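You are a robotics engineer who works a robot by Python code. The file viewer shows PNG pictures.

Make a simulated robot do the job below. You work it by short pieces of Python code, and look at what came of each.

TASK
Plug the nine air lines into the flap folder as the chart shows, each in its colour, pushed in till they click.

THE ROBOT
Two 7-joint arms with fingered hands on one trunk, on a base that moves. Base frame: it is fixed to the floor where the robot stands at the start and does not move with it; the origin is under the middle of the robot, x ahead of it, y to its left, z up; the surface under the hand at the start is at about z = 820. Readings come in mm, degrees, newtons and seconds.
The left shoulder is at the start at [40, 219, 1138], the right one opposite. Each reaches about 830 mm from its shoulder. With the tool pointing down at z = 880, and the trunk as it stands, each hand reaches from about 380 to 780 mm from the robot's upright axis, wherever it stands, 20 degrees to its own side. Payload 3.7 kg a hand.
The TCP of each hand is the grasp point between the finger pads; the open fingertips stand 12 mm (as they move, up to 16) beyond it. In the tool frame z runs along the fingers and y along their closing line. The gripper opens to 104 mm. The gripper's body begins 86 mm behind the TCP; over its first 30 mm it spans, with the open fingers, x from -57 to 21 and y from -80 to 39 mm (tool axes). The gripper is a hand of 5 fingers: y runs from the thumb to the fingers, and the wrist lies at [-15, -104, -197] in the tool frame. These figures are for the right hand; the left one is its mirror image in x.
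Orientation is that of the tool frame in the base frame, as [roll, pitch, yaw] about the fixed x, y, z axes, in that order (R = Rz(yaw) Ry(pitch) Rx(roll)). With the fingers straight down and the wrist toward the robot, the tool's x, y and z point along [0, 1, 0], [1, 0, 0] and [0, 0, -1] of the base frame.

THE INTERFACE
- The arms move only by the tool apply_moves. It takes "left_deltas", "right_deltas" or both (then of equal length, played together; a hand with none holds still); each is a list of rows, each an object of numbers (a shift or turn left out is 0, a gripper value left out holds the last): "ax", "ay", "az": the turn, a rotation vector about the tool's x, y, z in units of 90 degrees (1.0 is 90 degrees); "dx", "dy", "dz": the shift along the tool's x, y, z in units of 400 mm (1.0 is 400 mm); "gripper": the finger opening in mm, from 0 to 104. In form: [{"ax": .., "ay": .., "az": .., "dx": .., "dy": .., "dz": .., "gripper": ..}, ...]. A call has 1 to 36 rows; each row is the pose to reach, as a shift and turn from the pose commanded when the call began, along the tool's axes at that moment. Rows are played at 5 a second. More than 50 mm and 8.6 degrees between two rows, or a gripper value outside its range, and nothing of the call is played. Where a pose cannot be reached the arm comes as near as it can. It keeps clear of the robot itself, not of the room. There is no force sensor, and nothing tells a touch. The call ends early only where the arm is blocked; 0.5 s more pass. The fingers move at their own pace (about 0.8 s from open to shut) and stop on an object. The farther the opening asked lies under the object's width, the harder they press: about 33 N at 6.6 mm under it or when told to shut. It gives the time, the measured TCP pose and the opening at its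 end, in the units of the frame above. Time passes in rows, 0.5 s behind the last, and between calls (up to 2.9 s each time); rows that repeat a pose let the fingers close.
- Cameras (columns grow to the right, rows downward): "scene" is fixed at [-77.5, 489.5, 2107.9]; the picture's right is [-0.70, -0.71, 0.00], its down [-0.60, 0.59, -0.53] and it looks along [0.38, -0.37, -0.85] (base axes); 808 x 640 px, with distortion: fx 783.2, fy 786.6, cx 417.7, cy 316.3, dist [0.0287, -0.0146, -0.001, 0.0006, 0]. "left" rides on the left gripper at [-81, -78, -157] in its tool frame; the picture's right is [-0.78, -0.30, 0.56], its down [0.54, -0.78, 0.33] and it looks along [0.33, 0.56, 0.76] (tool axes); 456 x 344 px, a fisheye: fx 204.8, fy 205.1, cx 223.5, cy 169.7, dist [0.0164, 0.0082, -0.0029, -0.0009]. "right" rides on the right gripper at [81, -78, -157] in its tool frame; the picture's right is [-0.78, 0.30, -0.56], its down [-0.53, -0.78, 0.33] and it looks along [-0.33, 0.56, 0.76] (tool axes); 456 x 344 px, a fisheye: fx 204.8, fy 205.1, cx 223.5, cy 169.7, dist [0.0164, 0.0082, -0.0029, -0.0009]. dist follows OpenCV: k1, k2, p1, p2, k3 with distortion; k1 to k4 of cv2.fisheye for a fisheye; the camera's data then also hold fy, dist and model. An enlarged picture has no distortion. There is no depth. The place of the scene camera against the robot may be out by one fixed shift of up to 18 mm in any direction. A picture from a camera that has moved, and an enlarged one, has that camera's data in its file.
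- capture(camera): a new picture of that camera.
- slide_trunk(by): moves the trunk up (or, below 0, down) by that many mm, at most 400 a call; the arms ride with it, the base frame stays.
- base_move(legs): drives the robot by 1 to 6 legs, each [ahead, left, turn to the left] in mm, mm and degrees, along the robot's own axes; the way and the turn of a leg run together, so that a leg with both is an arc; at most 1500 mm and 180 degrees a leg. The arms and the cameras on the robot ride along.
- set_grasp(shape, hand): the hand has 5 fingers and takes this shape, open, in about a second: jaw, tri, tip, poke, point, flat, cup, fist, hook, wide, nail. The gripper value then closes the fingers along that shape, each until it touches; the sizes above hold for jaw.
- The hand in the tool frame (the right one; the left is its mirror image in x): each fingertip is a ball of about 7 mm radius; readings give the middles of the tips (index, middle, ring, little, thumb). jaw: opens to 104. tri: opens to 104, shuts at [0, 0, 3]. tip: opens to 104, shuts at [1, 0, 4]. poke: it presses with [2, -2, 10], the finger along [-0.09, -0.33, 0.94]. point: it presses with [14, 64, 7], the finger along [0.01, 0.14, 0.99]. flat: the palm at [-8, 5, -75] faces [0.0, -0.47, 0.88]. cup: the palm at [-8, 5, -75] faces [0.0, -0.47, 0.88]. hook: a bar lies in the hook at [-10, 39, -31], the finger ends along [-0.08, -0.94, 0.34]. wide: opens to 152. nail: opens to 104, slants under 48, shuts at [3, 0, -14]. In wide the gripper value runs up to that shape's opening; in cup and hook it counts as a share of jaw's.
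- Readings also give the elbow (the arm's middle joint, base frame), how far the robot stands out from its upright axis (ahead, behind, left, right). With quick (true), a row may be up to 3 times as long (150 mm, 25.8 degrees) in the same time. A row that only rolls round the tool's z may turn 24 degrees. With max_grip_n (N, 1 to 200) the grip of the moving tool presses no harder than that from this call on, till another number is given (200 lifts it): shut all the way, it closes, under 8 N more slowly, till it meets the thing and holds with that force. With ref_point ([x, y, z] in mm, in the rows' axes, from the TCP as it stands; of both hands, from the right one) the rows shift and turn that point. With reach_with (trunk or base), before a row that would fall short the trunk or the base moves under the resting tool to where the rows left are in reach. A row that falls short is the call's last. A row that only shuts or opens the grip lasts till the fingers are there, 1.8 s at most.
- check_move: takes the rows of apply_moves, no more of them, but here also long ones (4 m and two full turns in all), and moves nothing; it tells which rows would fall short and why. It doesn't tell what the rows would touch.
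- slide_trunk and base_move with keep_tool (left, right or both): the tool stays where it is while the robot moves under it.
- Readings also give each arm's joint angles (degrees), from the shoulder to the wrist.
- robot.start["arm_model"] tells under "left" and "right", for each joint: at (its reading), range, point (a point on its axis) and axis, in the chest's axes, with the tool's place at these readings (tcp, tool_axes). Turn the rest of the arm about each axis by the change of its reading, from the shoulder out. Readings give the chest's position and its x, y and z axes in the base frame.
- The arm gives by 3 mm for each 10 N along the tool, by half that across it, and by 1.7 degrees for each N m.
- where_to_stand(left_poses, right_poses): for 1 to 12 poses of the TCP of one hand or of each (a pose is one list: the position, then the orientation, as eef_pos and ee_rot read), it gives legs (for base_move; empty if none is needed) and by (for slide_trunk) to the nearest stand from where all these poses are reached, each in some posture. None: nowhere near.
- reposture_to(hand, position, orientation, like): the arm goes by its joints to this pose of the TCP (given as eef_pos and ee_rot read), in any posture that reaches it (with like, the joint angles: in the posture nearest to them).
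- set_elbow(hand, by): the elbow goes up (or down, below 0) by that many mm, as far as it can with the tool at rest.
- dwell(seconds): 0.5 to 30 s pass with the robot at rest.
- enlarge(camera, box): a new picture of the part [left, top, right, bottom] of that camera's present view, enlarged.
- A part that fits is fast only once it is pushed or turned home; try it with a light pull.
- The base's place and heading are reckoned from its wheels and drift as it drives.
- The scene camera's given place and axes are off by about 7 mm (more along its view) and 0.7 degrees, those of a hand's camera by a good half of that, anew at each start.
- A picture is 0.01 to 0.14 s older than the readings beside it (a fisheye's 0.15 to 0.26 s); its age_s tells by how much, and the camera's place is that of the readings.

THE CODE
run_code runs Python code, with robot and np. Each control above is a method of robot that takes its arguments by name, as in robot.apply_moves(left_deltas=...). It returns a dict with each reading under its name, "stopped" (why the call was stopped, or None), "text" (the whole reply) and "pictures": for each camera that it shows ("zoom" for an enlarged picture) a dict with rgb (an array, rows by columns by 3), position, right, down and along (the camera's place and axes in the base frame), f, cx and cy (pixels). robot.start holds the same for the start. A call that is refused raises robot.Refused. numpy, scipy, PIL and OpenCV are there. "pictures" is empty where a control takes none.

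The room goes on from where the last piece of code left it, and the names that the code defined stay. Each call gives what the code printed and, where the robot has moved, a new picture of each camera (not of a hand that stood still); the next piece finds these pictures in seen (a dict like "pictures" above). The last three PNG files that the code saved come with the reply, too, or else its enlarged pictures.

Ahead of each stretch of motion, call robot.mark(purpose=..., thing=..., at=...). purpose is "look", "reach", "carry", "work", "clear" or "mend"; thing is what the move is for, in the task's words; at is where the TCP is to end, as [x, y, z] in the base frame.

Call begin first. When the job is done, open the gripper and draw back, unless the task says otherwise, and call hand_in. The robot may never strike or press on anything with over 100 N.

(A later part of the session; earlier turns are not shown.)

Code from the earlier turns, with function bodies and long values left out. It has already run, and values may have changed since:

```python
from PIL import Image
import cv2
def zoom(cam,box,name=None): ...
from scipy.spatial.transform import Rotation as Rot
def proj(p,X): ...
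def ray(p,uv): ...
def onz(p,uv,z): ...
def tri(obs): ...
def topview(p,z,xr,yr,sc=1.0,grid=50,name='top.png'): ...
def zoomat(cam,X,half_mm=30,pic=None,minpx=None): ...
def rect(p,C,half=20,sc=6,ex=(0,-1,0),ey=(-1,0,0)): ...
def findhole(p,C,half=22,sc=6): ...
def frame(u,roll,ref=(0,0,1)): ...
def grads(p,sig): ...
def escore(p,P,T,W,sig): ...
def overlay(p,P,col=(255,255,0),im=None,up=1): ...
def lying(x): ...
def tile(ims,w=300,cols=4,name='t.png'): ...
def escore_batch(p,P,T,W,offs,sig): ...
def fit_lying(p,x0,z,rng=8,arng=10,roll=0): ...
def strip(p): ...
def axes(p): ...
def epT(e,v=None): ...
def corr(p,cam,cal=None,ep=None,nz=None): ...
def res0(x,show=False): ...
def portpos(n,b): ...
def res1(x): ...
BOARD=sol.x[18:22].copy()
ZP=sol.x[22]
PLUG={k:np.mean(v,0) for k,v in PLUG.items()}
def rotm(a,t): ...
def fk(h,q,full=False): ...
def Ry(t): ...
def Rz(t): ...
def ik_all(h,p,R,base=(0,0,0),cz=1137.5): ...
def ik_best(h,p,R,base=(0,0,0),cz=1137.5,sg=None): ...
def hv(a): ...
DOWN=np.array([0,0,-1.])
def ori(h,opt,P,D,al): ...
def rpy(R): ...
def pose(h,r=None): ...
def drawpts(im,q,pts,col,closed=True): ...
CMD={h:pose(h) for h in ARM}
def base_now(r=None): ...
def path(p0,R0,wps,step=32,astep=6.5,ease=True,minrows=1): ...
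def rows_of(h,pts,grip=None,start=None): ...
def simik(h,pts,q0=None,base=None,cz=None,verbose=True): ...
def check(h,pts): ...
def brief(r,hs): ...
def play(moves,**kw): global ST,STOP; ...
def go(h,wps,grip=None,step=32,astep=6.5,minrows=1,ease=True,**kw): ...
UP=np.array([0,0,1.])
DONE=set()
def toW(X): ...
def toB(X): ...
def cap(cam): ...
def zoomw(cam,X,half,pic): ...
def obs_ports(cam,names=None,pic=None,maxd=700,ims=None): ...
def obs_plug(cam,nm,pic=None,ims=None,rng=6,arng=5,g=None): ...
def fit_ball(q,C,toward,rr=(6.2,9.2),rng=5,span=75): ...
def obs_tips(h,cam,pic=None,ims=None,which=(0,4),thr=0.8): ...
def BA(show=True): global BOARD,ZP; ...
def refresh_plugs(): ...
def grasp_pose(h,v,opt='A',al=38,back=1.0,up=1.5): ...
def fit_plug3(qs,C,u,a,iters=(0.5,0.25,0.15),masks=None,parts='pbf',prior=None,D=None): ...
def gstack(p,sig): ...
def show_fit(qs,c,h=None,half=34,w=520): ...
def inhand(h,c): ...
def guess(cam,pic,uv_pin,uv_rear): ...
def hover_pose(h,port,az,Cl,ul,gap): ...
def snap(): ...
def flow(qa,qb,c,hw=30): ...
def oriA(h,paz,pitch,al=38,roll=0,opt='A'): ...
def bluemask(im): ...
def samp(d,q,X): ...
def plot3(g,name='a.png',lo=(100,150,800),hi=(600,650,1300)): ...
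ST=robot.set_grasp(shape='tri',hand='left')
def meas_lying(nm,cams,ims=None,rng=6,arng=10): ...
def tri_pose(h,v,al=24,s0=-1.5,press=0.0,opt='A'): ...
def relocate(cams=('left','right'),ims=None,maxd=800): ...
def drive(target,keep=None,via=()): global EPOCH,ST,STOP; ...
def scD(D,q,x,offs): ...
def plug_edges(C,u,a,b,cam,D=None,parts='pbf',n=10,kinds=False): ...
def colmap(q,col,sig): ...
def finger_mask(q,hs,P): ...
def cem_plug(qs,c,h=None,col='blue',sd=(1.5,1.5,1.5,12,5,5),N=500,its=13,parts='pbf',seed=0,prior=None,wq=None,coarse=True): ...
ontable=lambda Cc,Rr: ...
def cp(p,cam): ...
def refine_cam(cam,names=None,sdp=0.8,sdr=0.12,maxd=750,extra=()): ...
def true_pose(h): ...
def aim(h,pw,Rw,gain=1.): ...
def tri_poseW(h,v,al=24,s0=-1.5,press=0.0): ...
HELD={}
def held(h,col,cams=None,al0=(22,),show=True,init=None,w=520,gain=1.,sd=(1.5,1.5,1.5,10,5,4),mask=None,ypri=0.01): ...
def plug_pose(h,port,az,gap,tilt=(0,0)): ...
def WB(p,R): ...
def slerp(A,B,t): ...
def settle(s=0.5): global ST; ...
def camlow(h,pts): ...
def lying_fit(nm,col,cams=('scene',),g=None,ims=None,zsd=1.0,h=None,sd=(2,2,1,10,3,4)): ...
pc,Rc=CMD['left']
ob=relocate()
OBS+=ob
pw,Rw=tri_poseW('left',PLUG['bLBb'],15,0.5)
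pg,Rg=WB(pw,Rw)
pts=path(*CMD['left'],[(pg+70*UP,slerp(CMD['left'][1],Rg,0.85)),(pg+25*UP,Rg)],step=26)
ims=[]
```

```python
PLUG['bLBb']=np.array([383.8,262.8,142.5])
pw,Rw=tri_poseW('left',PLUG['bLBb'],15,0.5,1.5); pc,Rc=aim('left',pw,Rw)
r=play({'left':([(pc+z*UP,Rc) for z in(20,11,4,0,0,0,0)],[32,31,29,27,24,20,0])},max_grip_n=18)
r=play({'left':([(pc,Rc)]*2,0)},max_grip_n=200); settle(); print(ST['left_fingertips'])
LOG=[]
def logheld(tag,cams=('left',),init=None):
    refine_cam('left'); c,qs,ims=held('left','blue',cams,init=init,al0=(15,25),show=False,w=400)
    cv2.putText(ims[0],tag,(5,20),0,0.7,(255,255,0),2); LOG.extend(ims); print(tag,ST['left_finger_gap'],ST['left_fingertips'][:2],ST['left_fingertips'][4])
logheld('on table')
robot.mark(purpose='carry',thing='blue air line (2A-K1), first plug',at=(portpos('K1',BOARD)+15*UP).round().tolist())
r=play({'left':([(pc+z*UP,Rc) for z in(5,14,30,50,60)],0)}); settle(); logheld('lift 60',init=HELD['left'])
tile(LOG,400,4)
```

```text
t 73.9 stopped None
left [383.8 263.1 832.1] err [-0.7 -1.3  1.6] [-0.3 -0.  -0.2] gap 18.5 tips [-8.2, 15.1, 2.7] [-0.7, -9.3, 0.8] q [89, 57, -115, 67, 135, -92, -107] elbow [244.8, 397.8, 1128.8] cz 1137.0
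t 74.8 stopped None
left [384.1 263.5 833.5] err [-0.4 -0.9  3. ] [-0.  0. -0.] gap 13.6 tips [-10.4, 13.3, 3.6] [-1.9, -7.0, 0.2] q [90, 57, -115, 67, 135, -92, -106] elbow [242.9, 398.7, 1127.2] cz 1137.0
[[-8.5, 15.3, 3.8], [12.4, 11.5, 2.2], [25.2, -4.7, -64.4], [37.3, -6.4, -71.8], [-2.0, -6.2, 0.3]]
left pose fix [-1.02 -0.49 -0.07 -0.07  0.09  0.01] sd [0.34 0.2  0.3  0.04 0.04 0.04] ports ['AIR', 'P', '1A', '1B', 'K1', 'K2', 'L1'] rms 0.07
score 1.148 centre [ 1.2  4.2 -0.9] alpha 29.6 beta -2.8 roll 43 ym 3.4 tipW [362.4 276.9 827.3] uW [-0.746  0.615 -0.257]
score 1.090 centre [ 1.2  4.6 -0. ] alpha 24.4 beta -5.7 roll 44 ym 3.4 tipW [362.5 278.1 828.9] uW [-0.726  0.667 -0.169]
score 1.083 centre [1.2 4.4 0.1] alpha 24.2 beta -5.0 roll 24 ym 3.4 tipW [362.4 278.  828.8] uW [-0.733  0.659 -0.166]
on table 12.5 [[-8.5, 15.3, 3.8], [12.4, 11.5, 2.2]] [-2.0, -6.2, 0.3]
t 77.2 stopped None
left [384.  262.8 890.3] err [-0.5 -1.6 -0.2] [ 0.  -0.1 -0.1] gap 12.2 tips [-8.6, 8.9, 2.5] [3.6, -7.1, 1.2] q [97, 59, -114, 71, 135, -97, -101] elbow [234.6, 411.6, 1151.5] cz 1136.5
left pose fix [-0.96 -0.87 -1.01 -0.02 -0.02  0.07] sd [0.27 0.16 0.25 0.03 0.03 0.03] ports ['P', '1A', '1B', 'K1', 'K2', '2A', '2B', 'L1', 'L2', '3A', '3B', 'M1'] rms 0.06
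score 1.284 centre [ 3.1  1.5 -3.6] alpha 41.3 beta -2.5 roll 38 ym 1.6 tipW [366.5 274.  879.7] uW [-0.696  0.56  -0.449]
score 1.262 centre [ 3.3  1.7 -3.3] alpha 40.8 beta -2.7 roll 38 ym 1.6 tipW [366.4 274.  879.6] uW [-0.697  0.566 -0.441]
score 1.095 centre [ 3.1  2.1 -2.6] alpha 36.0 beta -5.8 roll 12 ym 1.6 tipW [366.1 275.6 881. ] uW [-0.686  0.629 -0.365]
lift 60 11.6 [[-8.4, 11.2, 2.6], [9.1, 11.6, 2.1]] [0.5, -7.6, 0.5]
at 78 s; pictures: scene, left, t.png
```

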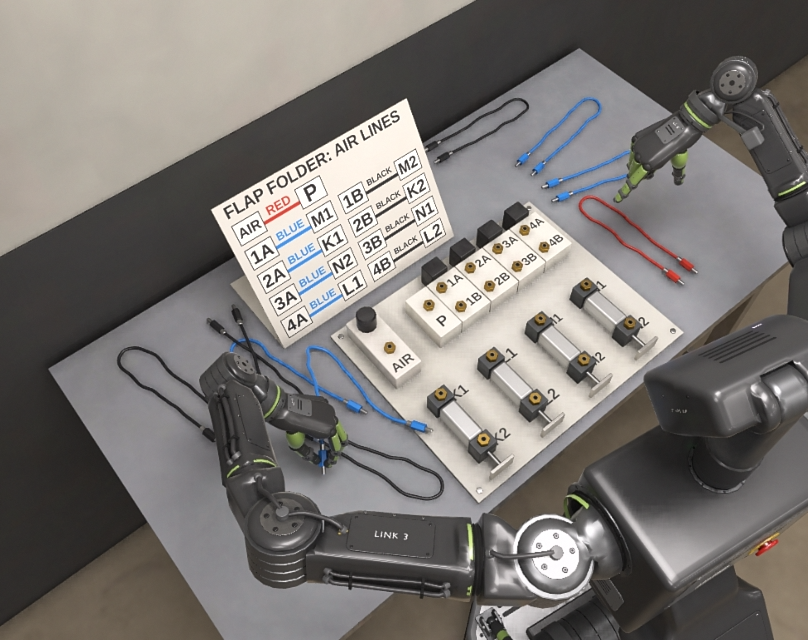

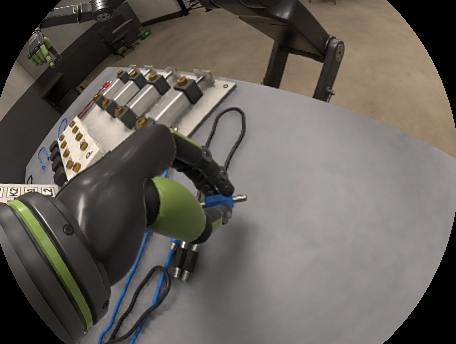

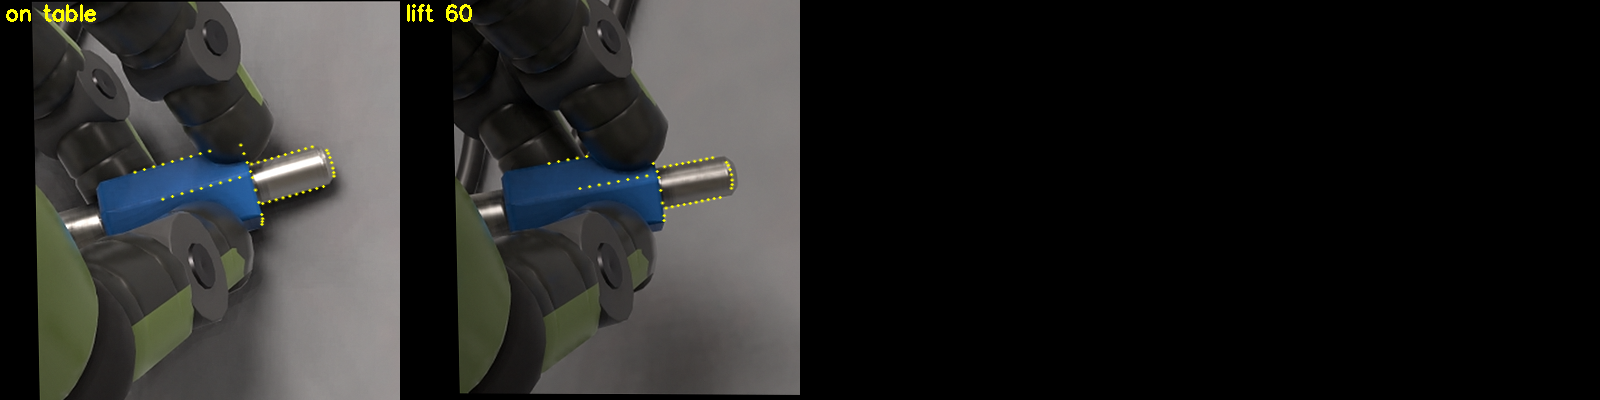

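```python
def logheld(tag,cams=('left',),init=None,h='left',col='blue',gain=1.5):
    refine_cam(h); c,qs,ims=held(h,col,cams,init=init,al0=(25,40,55),show=False,w=400,gain=gain,sd=(1.5,1.5,1.5,10,7,4))
    cv2.putText(ims[0],tag,(5,20),0,0.7,(255,255,0),2); LOG.extend(ims); print(tag,ST[h+'_finger_gap'],ST[h+'_fingertips'][:2],ST[h+'_fingertips'][4]); return c
LOG=[]
logheld('lift 60',('left','scene'),init=HELD['left'])
pc,Rc=CMD['left']; R1=Rot.from_rotvec(Rc[:,1]*np.radians(18)).as_matrix()@Rc
print((R1@HELD['left'][1][:,0]).round(2))
r=go('left',[(pc+[-8,-30,40],R1)],0,step=20,astep=6); settle(); logheld('pitch 18',('left','scene'),init=HELD['left'])
tile(LOG,400,4)
```

```text
left pose fix [-0.96 -0.87 -1.   -0.02 -0.02  0.07] sd [0.27 0.16 0.25 0.03 0.03 0.03] ports ['P', '1A', '1B', 'K1', 'K2', '2A', '2B', 'L1', 'L2', '3A', '3B', 'M1'] rms 0.06
score 1.016 centre [4.  3.5 0.3] alpha 39.5 beta -4.0 roll 38 ym 1.6 tipW [365.3 273.2 876.4] uW [-0.689  0.59  -0.421]
score 1.016 centre [4.  3.5 0.3] alpha 39.6 beta -4.0 roll 38 ym 1.6 tipW [365.3 273.2 876.4] uW [-0.688  0.589 -0.423]
score 0.902 centre [4.7 3.5 0.8] alpha 38.5 beta -3.8 roll 8 ym 1.6 tipW [365.5 273.  876.3] uW [-0.697  0.592 -0.406]
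lift 60 11.6 [[-8.4, 11.2, 2.6], [9.1, 11.6, 2.1]] [0.5, -7.6, 0.5]
[-0.56  0.47 -0.68]
t 79.0 stopped None
left [375.6 233.9 930.5] err [-0.9 -0.5  0. ] [-0.3 -0.3 -0. ] gap 11.5 tips [-8.4, 11.2, 2.6] [0.5, -7.6, 0.5] q [106, 71, -112, 89, 135, -86, -101] elbow [184.1, 455.5, 1158.6] cz 1133.8
left pose fix [ 0.2  -1.47  0.27  0.01  0.02 -0.  ] sd [0.57 0.44 0.6  0.05 0.08 0.05] ports ['K2', 'L2', 'M1'] rms 0.05
score 0.740 centre [ 2.7  2.  -0.2] alpha 67.7 beta 14.1 roll 22 ym 1.5 tipW [364.5 230.8 906.3] uW [-0.421 -0.036 -0.907]
score 0.720 centre [4.4 3.6 2.3] alpha 43.1 beta 3.2 roll 25 ym 1.5 tipW [360.2 238.6 908.9] uW [-0.6    0.345 -0.722]
score 0.704 centre [4.3 3.5 2.1] alpha 43.4 beta 3.5 roll 22 ym 1.5 tipW [360.2 238.6 909. ] uW [-0.601  0.338 -0.724]
pitch 18 11.5 [[-8.4, 11.2, 2.6], [9.3, 11.2, 1.4]] [0.5, -7.6, 0.5]
at 81 s; pictures: scene, left, t.png
```

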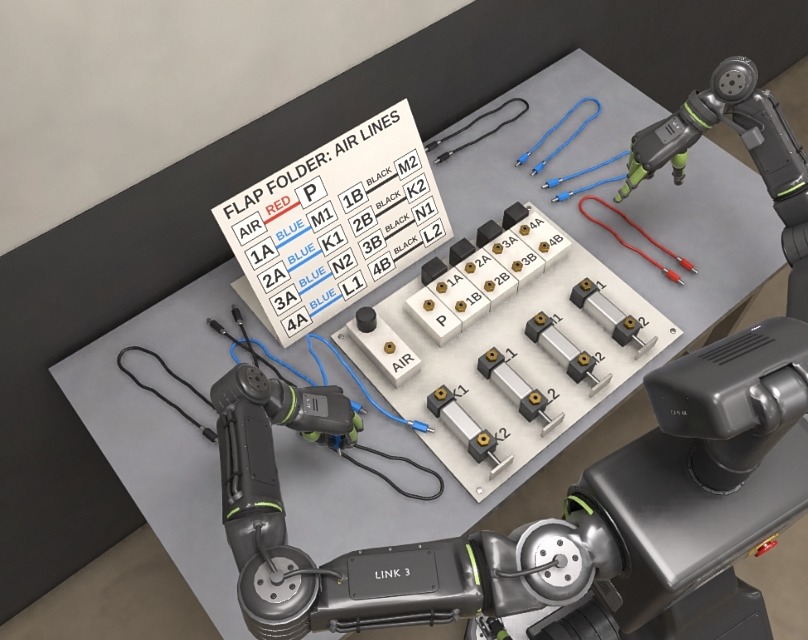

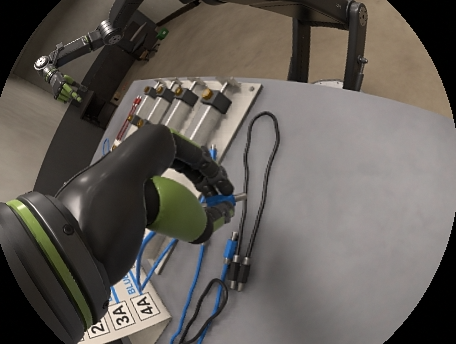

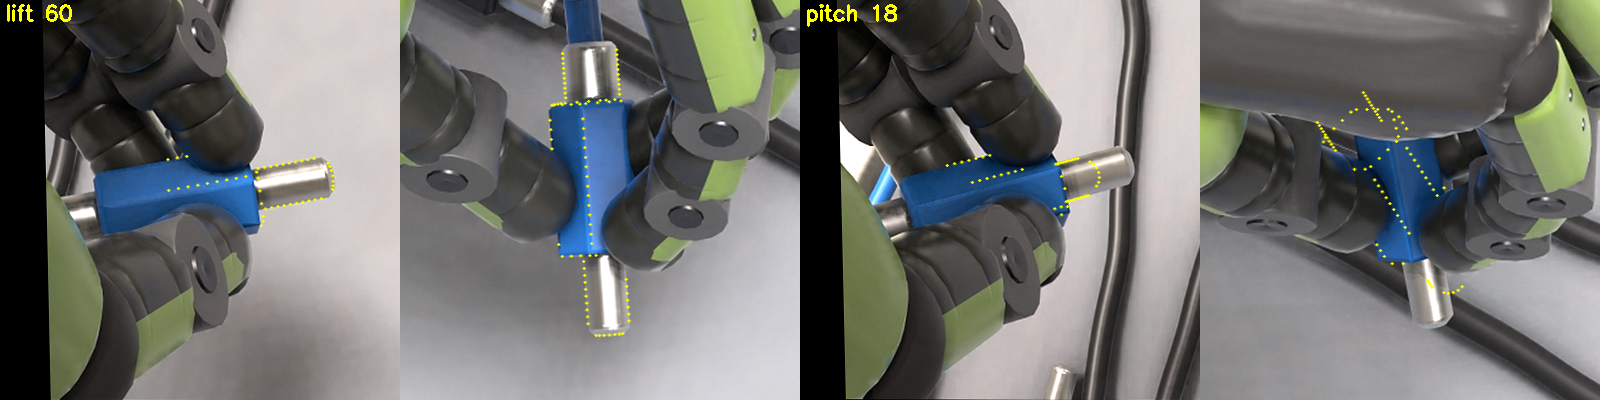

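```python
LOG=[]
c,qs,ims=held('left','blue',al0=(35,45),show=False,gain=1.5)
ph,Rh=WB(*plug_pose('left','K1',143,12)); pc,Rc=CMD['left']
r=go('left',[([356,150,965],slerp(Rc,Rh,0.55))],0,step=22,astep=6); settle(); logheld('pitch 42',init=HELD['left'])
tile(LOG,400,2)
```

```text
score 1.234 centre [ 3.   2.  -0.6] alpha 40.6 beta 2.3 roll 35 ym 1.5 tipW [359.5 241.8 912.5] uW [-0.615  0.378 -0.692]
score 1.233 centre [ 3.   2.  -0.7] alpha 40.5 beta 2.3 roll 29 ym 1.5 tipW [359.5 241.8 912.6] uW [-0.616  0.378 -0.691]
score 1.233 centre [ 3.   2.  -0.6] alpha 40.5 beta 2.3 roll 29 ym 1.5 tipW [359.5 241.8 912.5] uW [-0.617  0.378 -0.69 ]
t 82.3 stopped None
left [354.4 150.4 966.5] err [-1.6  0.4  1.5] [0.1 0.1 0.2] gap 12.2 tips [-6.6, 11.9, 3.6] [-0.5, -6.9, 1.3] q [106, 81, -105, 114, 130, -62, -101] elbow [142.3, 486.3, 1146.9] cz 1133.8
left pose fix [ 0.19 -0.35  0.59 -0.01  0.1  -0.11] sd [0.24 0.16 0.24 0.03 0.03 0.03] ports ['AIR', 'K1', 'K2', '2B', 'L2', 'M2'] rms 0.04
score 1.219 centre [3.9 2.1 0.5] alpha 45.4 beta 6.3 roll 32 ym 2.1 tipW [347.2 149.2 942.7] uW [-0.286  0.086 -0.954]
score 1.219 centre [3.9 2.  0.4] alpha 45.5 beta 6.3 roll 32 ym 2.1 tipW [347.1 149.4 942.8] uW [-0.286  0.084 -0.955]
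score 1.219 centre [3.9 2.1 0.5] alpha 45.4 beta 6.3 roll 32 ym 2.1 tipW [347.1 149.3 942.7] uW [-0.286  0.085 -0.954]
pitch 42 12.2 [[-6.6, 11.9, 3.6], [10.6, 11.5, 1.6]] [-0.5, -6.9, 1.3]
at 84 s; pictures: scene, left, t.png
```

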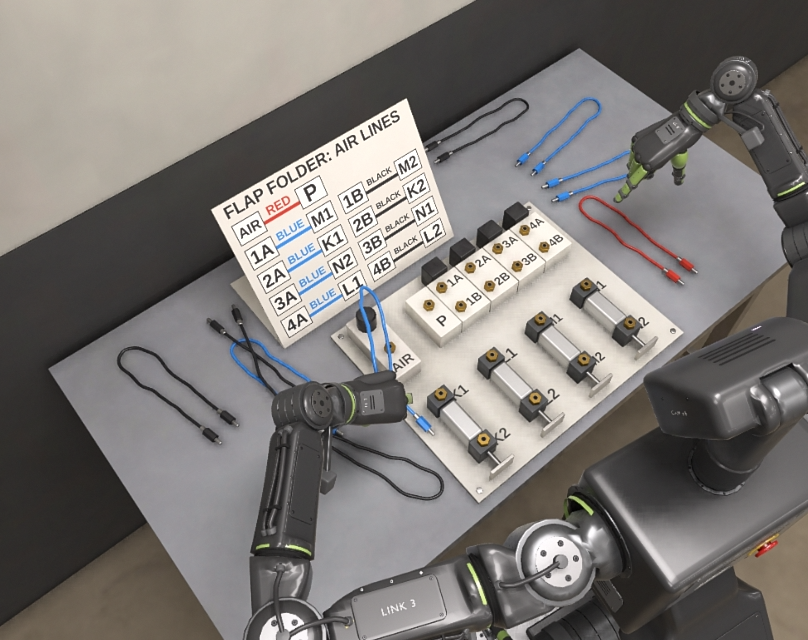

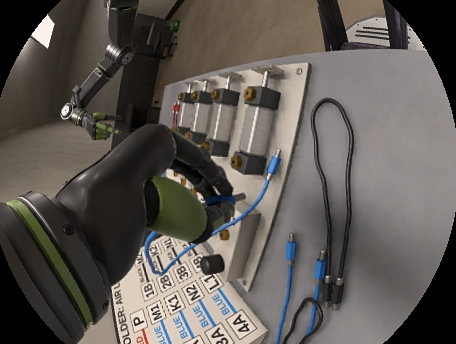

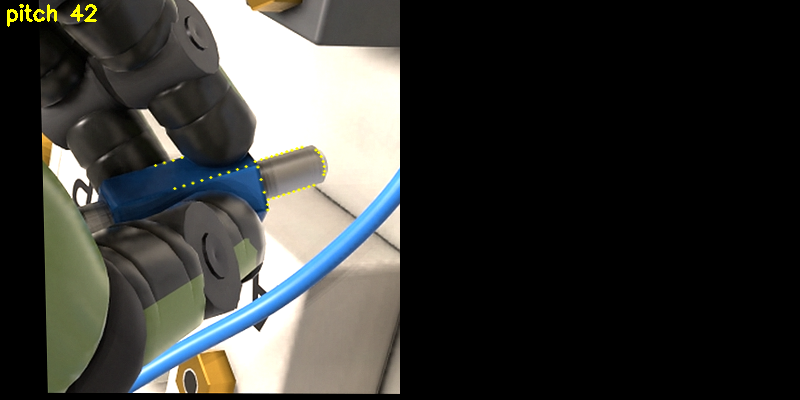

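```python
ph,Rh=WB(*plug_pose('left','K1',143,10)); pc,Rc=CMD['left']
r=go('left',[((pc+ph)/2*[1,1,0]+950*UP,slerp(Rc,Rh,0.7)),(ph+10*UP,Rh),(ph,Rh)],0,step=20,astep=6); settle()
refine_cam('left'); refine_cam('right'); print(ST['left_fingertips'],ST['left_finger_gap'])
c1,qs,ims1=held('left','blue',('left',),init=HELD['left'],show=False,gain=1.5)
c,qs,ims=held('left','blue',('left','right'),init=HELD['left'],show=False,gain=1.3); print(portpos('K1',BOARD))
tile(ims1+ims,520,3)
```

```text
t 85.8 stopped None
left [329.3  35.6 919.2] err [-3.  -1.3  0.2] [ 0.1 -0.1  0. ] gap 12.3 tips [-7.2, 9.2, 4.0] [1.1, -7.6, 1.5] q [102, 70, -114, 128, 108, -29, -94] elbow [191.0, 451.7, 1150.3] cz 1133.3
left pose fix [-0.51 -1.08  0.65  0.01  0.03 -0.03] sd [0.25 0.18 0.28 0.07 0.04 0.05] ports ['AIR', 'K1', 'K2', 'L2'] rms 0.04
right pose fix [ 0.45  0.22 -0.62 -0.08  0.02  0.01] sd [0.2  0.13 0.2  0.02 0.02 0.01] ports ['AIR', 'P', '1A', '1B', 'K1', 'K2', '2A', '2B', 'L1', 'L2', '3B', 'M1', 'M2', '4A', '4B', 'N1', 'N2'] rms 0.02
[[-7.2, 9.2, 4.0], [9.6, 12.2, 1.6], [24.4, -3.6, -65.9], [37.3, -6.4, -71.8], [1.1, -7.6, 1.5]] 12.3
score 1.110 centre [ 5.4  1.5 -1.7] alpha 43.8 beta 0.9 roll 41 ym 1.3 tipW [329.7  34.4 897.9] uW [ 0.046  0.088 -0.995]
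score 1.072 centre [6.6 2.7 1.3] alpha 42.4 beta 0.9 roll 27 ym 1.3 tipW [330.6  32.1 896.6] uW [ 0.028  0.106 -0.994]
score 1.054 centre [ 6.2  2.  -0.1] alpha 43.0 beta 1.3 roll 36 ym 1.3 tipW [330.2  33.1 897.3] uW [ 0.031  0.093 -0.995]
score 1.069 centre [6.8 3.2 1.9] alpha 42.7 beta 0.4 roll 36 ym 1.3 tipW [331.   31.4 896.2] uW [ 0.038  0.107 -0.994]
score 1.069 centre [6.8 3.2 1.9] alpha 42.7 beta 0.4 roll 36 ym 1.3 tipW [331.   31.4 896.2] uW [ 0.038  0.108 -0.994]
score 1.069 centre [6.8 3.2 1.9] alpha 42.7 beta 0.4 roll 36 ym 1.3 tipW [331.   31.4 896.2] uW [ 0.039  0.108 -0.994]
[332.04449919  33.82251082 884.10949073]
at 86 s; pictures: scene, left, t.png
```

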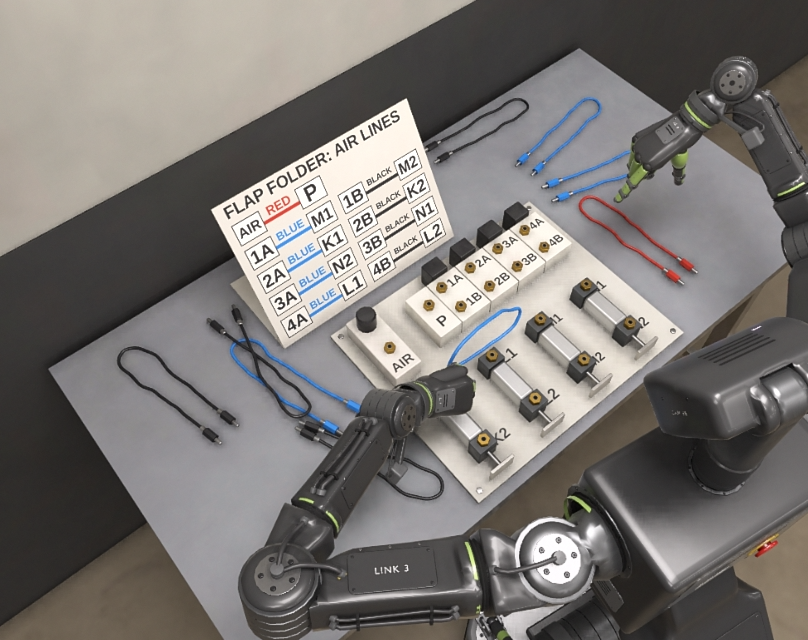

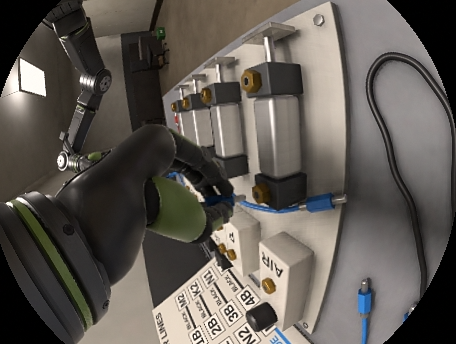

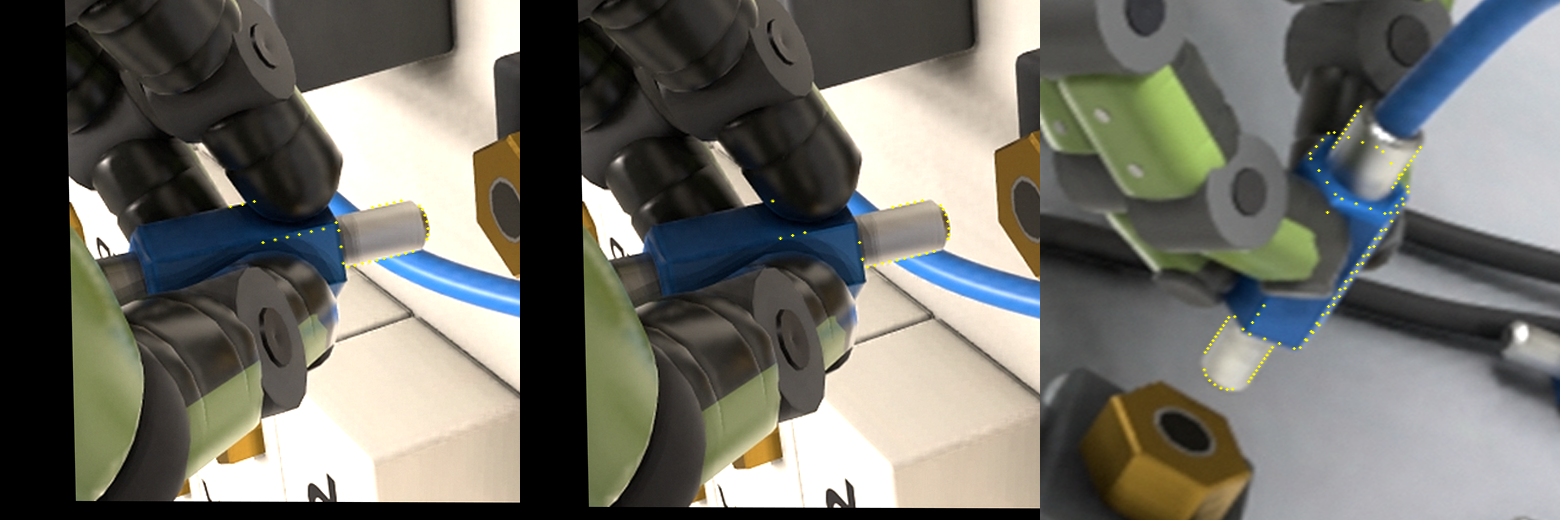

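```python
robot.mark(purpose='work',thing='blue air line (2A-K1): plug into K1',at=(portpos('K1',BOARD)+10*UP).round().tolist())
pw,Rw=plug_pose('left','K1',143,0); pc,Rc=aim('left',pw,Rw); p0,R0=CMD['left']
pts=[(pc+8*UP,slerp(R0,Rc,0.6)),(pc+4*UP,Rc),(pc+1*UP,Rc),(pc-2*UP,Rc),(pc-5*UP,Rc),(pc-8*UP,Rc),(pc-9*UP,Rc)]
r=play({'left':(pts,0)}); settle()
refine_cam('left'); refine_cam('right'); print(ST['left_fingertips'],ST['left_finger_gap'],true_pose('left')[0]-pw)
K=portpos('K1',BOARD); qs=[zoomw(c,K+10*UP,34,cap(c))[1] for c in('left','right')]
tile([np.clip(q['rgb']*1.3,0,255).astype(np.uint8) for q in qs],600,2)
```

```text
t 88.0 stopped None
left [331.5  40.6 900.4] err [-2.1 -1.   3. ] [-0.2  0.3 -0.1] gap 12.2 tips [-6.0, 11.0, 2.5] [-0.3, -6.5, 0.2] q [94, 74, -114, 128, 110, -20, -98] elbow [173.2, 466.6, 1133.2] cz 1133.0
left pose fix [-1.37 -1.28  0.64 -0.02 -0.   -0.07] sd [0.32 0.23 0.29 0.07 0.04 0.07] ports ['AIR', 'K2', 'L2'] rms 0.04
right pose fix [-1.47  0.98 -0.22 -0.04  0.05  0.02] sd [0.21 0.14 0.2  0.02 0.03 0.01] ports ['AIR', 'P', '1A', '1B', 'K2', '2A', '2B', 'L1', 'L2', '3B', 'M1', 'M2', '4A', '4B', 'N1', 'N2'] rms 0.03
[[-6.0, 11.0, 2.5], [8.8, 12.8, 1.5], [24.4, -3.6, -65.9], [37.3, -6.4, -71.8], [0.3, -6.6, -0.3]] 12.2 [-0.26220815  0.10529942 -6.65471806]
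at 89 s; pictures: scene, left, t.png
```

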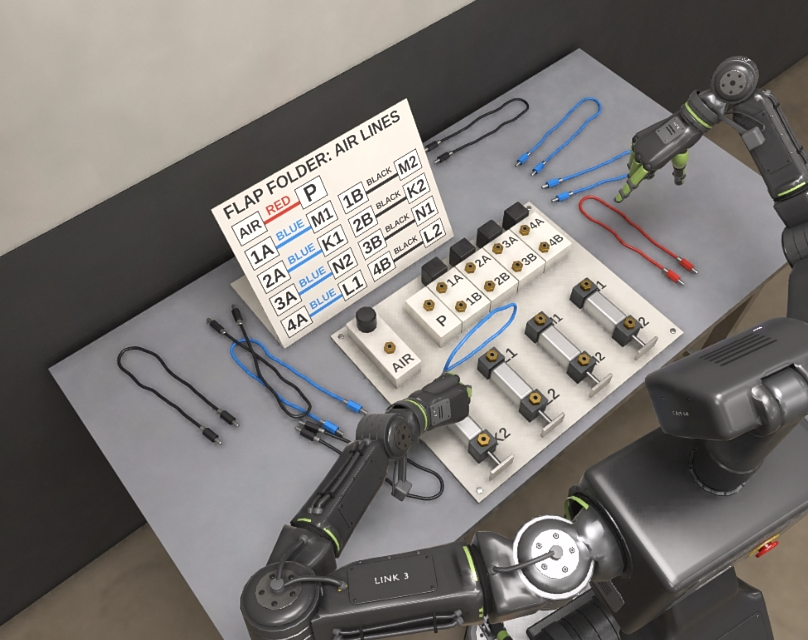

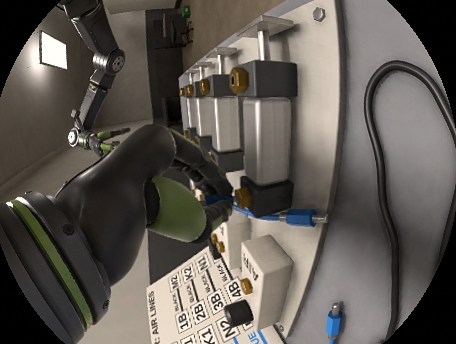

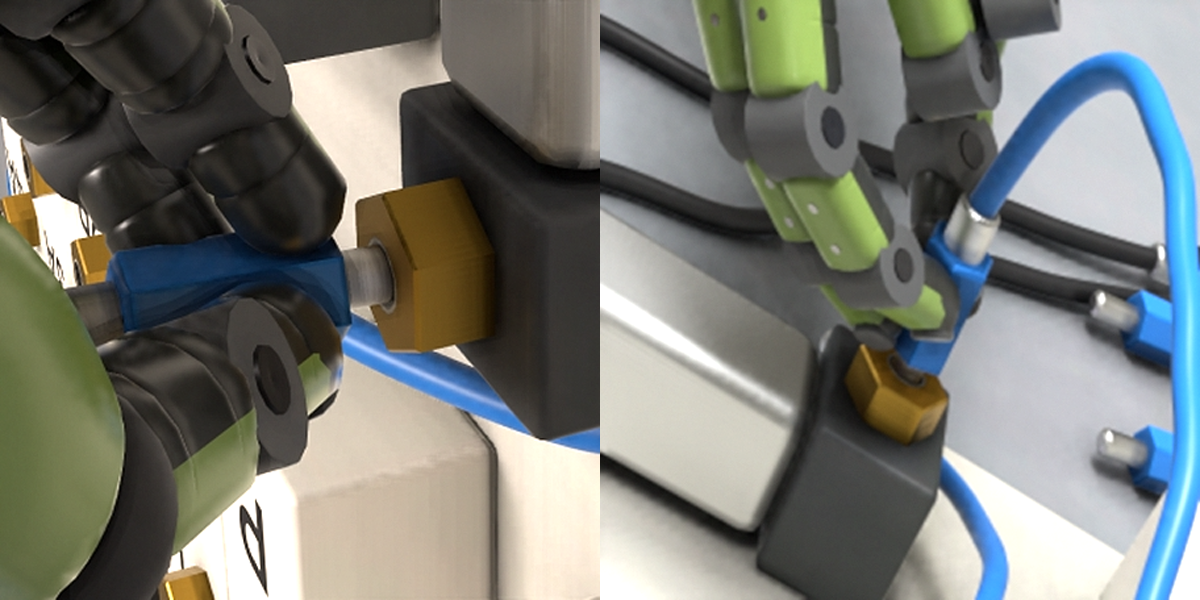

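```python
pts=[(pc-z*UP,Rc) for z in(11.5,14,16.5,18,18)]
r=play({'left':(pts,0)}); settle()
refine_cam('left'); print(ST['left_fingertips'],ST['left_finger_gap'],true_pose('left')[0]-pw)
qs=[zoomw(c,K+10*UP,30,cap(c))[1] for c in('left','right')]
tile([np.clip(q['rgb']*1.3,0,255).astype(np.uint8) for q in qs],600,2)
```

```text
t 89.8 stopped None
left [330.3  40.7 897. ] err [-3.3 -0.9  8.6] [-0.7 -0.3 -0.1] gap 11.1 tips [-8.7, 9.7, 1.8] [0.3, -6.6, -0.3] q [93, 74, -114, 128, 111, -19, -100] elbow [176.1, 459.9, 1129.3] cz 1131.8
left pose fix [ 0.36  0.   -0.14  0.01 -0.01  0.02] sd [0.36 0.76 0.43 0.11 0.12 0.11] ports ['K2'] rms 0.01
[[-8.7, 9.7, 1.8], [6.8, 13.5, 2.9], [24.4, -3.6, -65.9], [37.3, -6.4, -71.8], [0.3, -6.6, -0.3]] 10.8 [  0.71775442   1.61625443 -10.45805397]
at 90 s; pictures: scene, t.png
```

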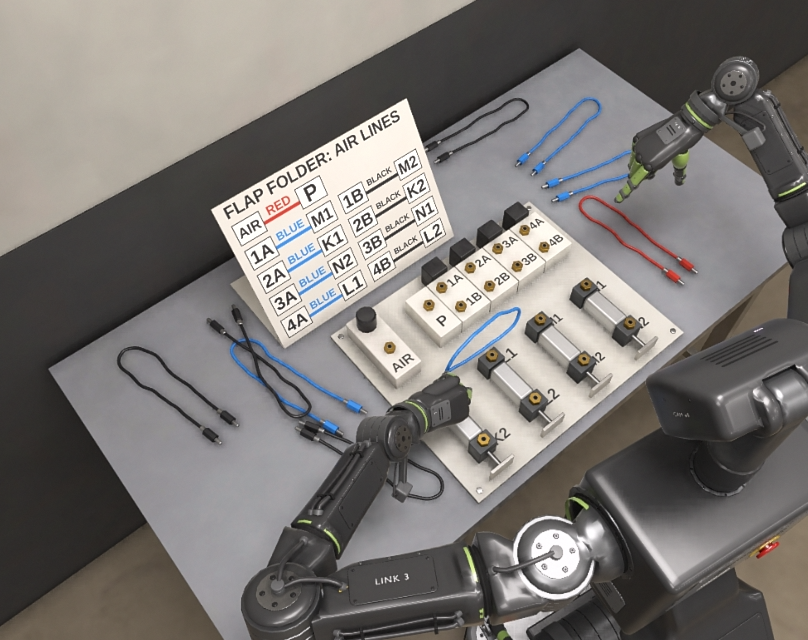

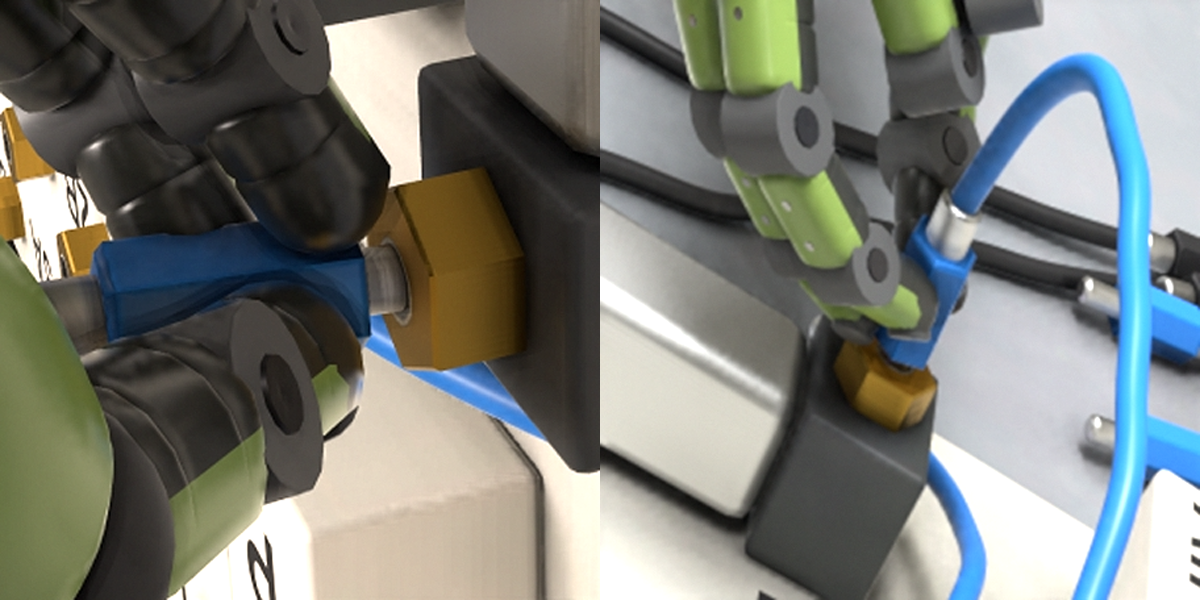

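```python
def port_gap(port,col,cam,hmask=None,d0=11,show=None,gain=1.3):
    """height of the barrel's front over the port top, from one camera"""
    K=portpos(port,BOARD); q=zoomw(cam,K+12*UP,30,cap(cam))[1]; q['rgb']=np.clip(q['rgb']*gain,0,255).astype(np.uint8)
    pri=lambda Cc,Rr:0.02*(((Cc+13*Rr[:,:,0])[:,:2]-K[:2])**2).sum(1)/0.7**2+0.01*(np.degrees(np.arccos(np.clip(-Rr[:,2,0],-1,1)))/3)**2
    res=[cem_plug([q],(K+UP*(27-d0),)+frame(DOWN,np.radians(ro),(1,0,0)),hmask,col,seed=i,sd=(2.5,.5,.5,10,2,2),prior=pri,parts='bf') for i,ro in enumerate((0,15,30,45))]
    res.sort(key=lambda r:-r[1]); c,s,_=res[0]; gap=(c[0]+13*c[1]-K)[2]
    print(port,cam,'barrel front over port %.2f'%gap,'tilt',np.degrees(c[1][:2]).round(1),'score %.2f'%s,[round((r_[0][0]+13*r_[0][1]-K)[2],1) for r_ in res])
    if show is not None: show+=show_fit([q],c,hmask,half=28,w=500)
    return gap
Cl,Al=HELD['left']; HELD['left']=(np.array([-1.0,2.2,3.5]),Al)
pw2,Rw2=plug_pose('left','K1',143,-10.3); print((pw2-pw).round(1))
pc2=pc+(pw2-pw); 
pts=[(pc-11*UP,Rc),(pc-10*UP,Rc),(pc-10*UP,Rc),((pc-10*UP+pc2)/2,Rc),(pc2,Rc),(pc2,Rc),(pc2,Rc)]
r=play({'left':(pts,[0,0,24,24,24,20,0])}); settle(); ims=[]
refine_cam('left'); print(ST['left_fingertips'],ST['left_finger_gap'],true_pose('left')[0]-pw2); port_gap('K1','blue','left','left',show=ims)
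r=play({'left':([(pc2-z*UP,Rc) for z in(2.5,5,7.5,10,10)],0)}); settle()
refine_cam('left'); print(ST['left_fingertips'],ST['left_finger_gap'],true_pose('left')[0]-pw2); port_gap('K1','blue','left','left',show=ims)
tile(ims,600,2)
```

```text
[ 2.7 -3.4 -3.5]
t 93.9 stopped None
left [334.7  37.5 903.3] err [-1.6 -0.7  0.4] [-0.   0.3  0. ] gap 7.3 tips [-9.0, 11.9, 4.0] [-0.7, -9.3, 1.5] q [95, 73, -114, 128, 109, -20, -96] elbow [179.7, 462.2, 1136.4] cz 1133.5
left pose fix [-0.21 -1.36  0.09 -0.11 -0.14 -0.02] sd [0.31 0.23 0.3  0.07 0.04 0.06] ports ['AIR', 'K2', 'L2'] rms 0.08
[[-6.0, 11.4, 4.1], [10.0, 12.0, 4.0], [25.2, -6.8, -63.2], [36.3, -7.2, -70.1], [-0.7, -9.3, 1.5]] 7.1 [ 1.63531564  2.56477915 -0.35457493]
K1 left barrel front over port 4.91 tilt [-1.9 -4.3] score 1.39 [np.float64(4.9), np.float64(4.1), np.float64(4.2), np.float64(4.3)]
t 96.6 stopped None
left [330.4  37.7 898.3] err [-5.9 -0.5  5.4] [-0.4 -0.1 -0.3] gap 7.5 tips [-7.0, 10.1, 3.6] [2.2, -8.8, 3.0] q [93, 73, -113, 128, 110, -19, -98] elbow [177.5, 461.3, 1132.7] cz 1133.1
left pose fix [-0.07 -0.08  0.24 -0.02  0.   -0.  ] sd [0.36 0.75 0.43 0.11 0.12 0.11] ports ['K2'] rms 0.01
[[-8.3, 10.1, 2.4], [8.2, 12.3, 4.2], [25.0, -3.8, -65.4], [37.0, -5.9, -69.5], [2.2, -8.8, 3.0]] 7.4 [-2.36925335  1.63548941 -5.17929752]
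K1 left barrel front over port 2.20 tilt [-0.7  0.8] score 1.67 [np.float64(2.2), np.float64(2.2), np.float64(2.2), np.float64(2.2)]
at 97 s; pictures: scene, left, t.png
```

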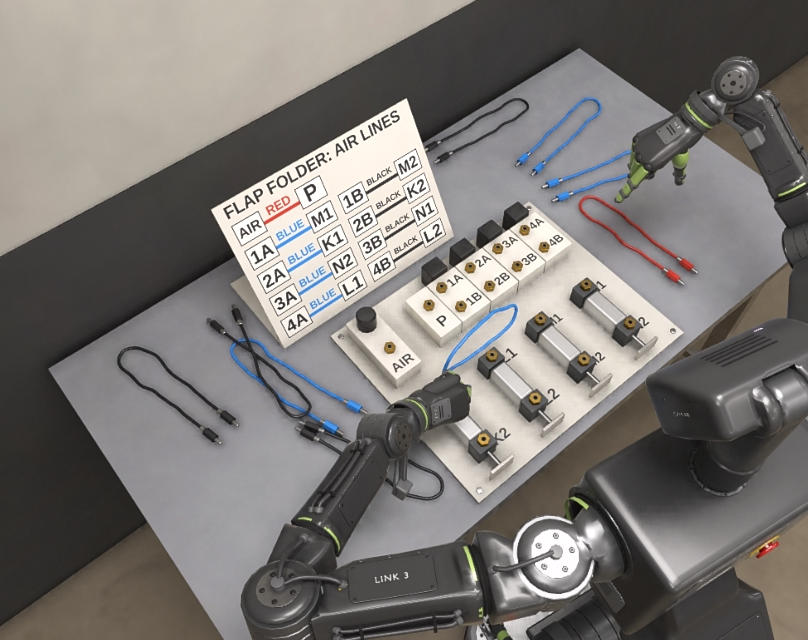

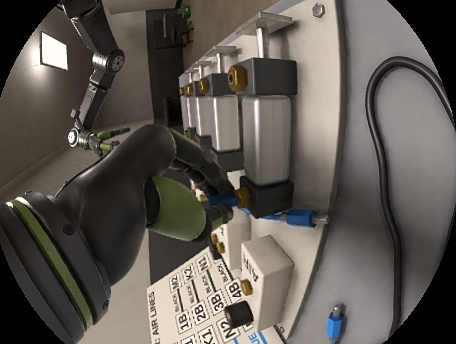

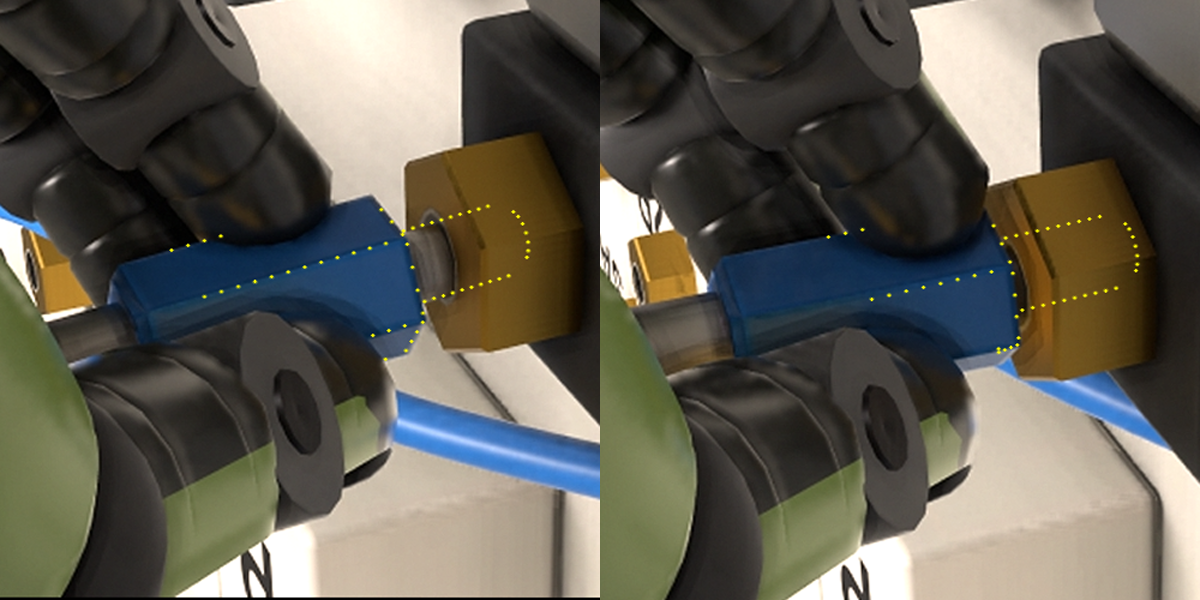

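```python
ims=[]
r=play({'left':([(pc2-z*UP,Rc) for z in(7,4,2,1,1)],0)}); settle()
refine_cam('left'); print(ST['left_fingertips'],ST['left_finger_gap'],true_pose('left')[0]-pw2); port_gap('K1','blue','left','left',show=ims)
tile(ims,600,1)
```

```text
t 98.7 stopped None
left [332.5  38.6 898.4] err [-3.8  0.4 -3.5] [ 0.1  0.5 -0.3] gap 7.4 tips [-8.3, 10.1, 2.4] [0.6, -9.4, 3.0] q [93, 73, -114, 127, 110, -20, -98] elbow [181.3, 459.3, 1136.5] cz 1138.6
left pose fix [-0.63 -1.64  0.39 -0.01  0.06 -0.06] sd [0.31 0.22 0.28 0.07 0.04 0.06] ports ['AIR', 'K2', 'L2'] rms 0.03
[[-8.3, 10.1, 2.4], [9.5, 12.7, 4.1], [25.0, -3.8, -65.4], [37.0, -5.9, -69.5], [0.6, -9.4, 3.0]] 7.4 [-1.22531136  0.99378139 -5.23119573]
K1 left barrel front over port 1.82 tilt [-3.4 -0.2] score 1.62 [np.float64(1.8), np.float64(1.8), np.float64(1.8), np.float64(1.8)]
at 99 s; pictures: scene, t.png
```

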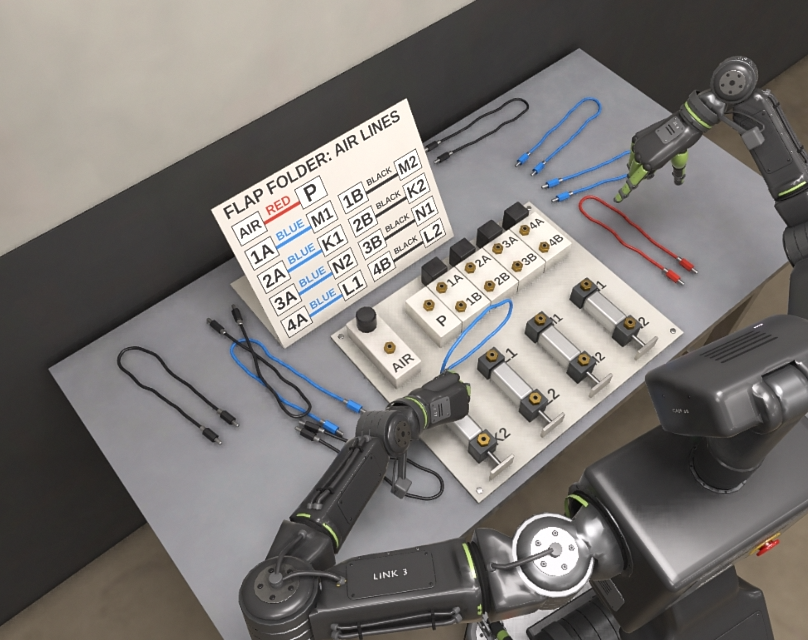

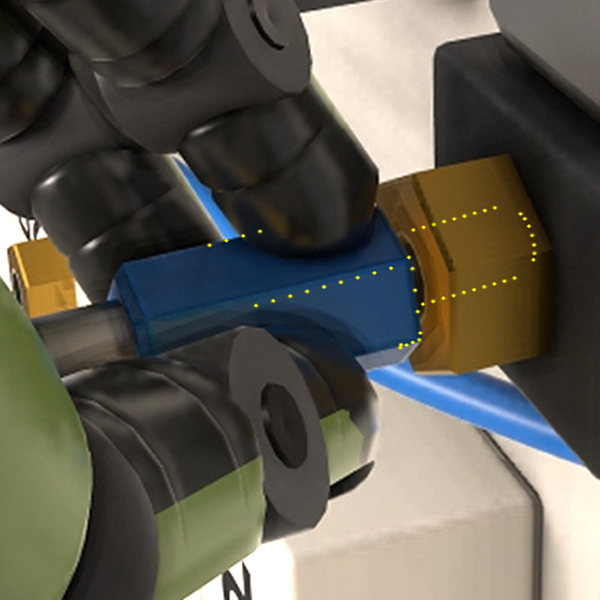

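```python
DONE.add('K1')
p0,R0=CMD['left']; pn_=p0-3.5*UP; back=-R0[:,2]
robot.mark(purpose='clear',thing='blue air line (2A-K1), first plug',at=(pn_+80*back).round().tolist())
r=play({'left':([(pn_,R0),(pn_,R0),(pn_,R0),(pn_+8*back,R0),(pn_+28*back,R0),(pn_+55*back,R0),(pn_+75*back,R0),(pn_+80*back,R0)],[0,30,34,36,36,36,36,36])}); settle(1.0)
refine_cam('left'); refine_cam('right'); ims=[]
port_gap('K1','blue','left','left',show=ims); port_gap('K1','blue','right',None,show=ims)
tile(ims,500,2,'a.png')
p=robot.enlarge(camera='scene',box=[330,260,570,450])['pictures']['zoom']; Image.fromarray(p['rgb']).save('b.png')
```

```text
t 102.0 stopped None
left [286.   74.5 952. ] err [-3.4  1.  -0.8] [-0.1  0.1 -0.1] gap 33.9 tips [-8.0, 25.3, 4.3] [-0.1, -25.9, 3.1] q [98, 87, -109, 139, 110, -30, -94] elbow [112.0, 498.6, 1135.6] cz 1138.7
left pose fix [ 0.37 -1.6  -0.83  0.07  0.01 -0.01] sd [0.3  0.27 0.33 0.06 0.04 0.05] ports ['AIR', 'K2', 'L1', 'L2'] rms 0.03
right pose fix [-0.48  0.49 -0.15 -0.08 -0.12  0.05] sd [0.2  0.14 0.2  0.02 0.03 0.01] ports ['AIR', 'P', '1A', '1B', 'K2', '2A', '2B', 'L1', 'L2', '3B', 'M1', 'M2', '4A', '4B', 'N1', 'N2'] rms 0.03
K1 left barrel front over port 1.96 tilt [-0.2 -1.4] score 1.35 [np.float64(2.0), np.float64(2.1), np.float64(2.1), np.float64(2.1)]
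K1 right barrel front over port 2.00 tilt [-1.6  2.9] score 1.40 [np.float64(2.0), np.float64(1.9), np.float64(2.0), np.float64(2.0)]
at 103 s; pictures: scene, left, a.png, b.png
```

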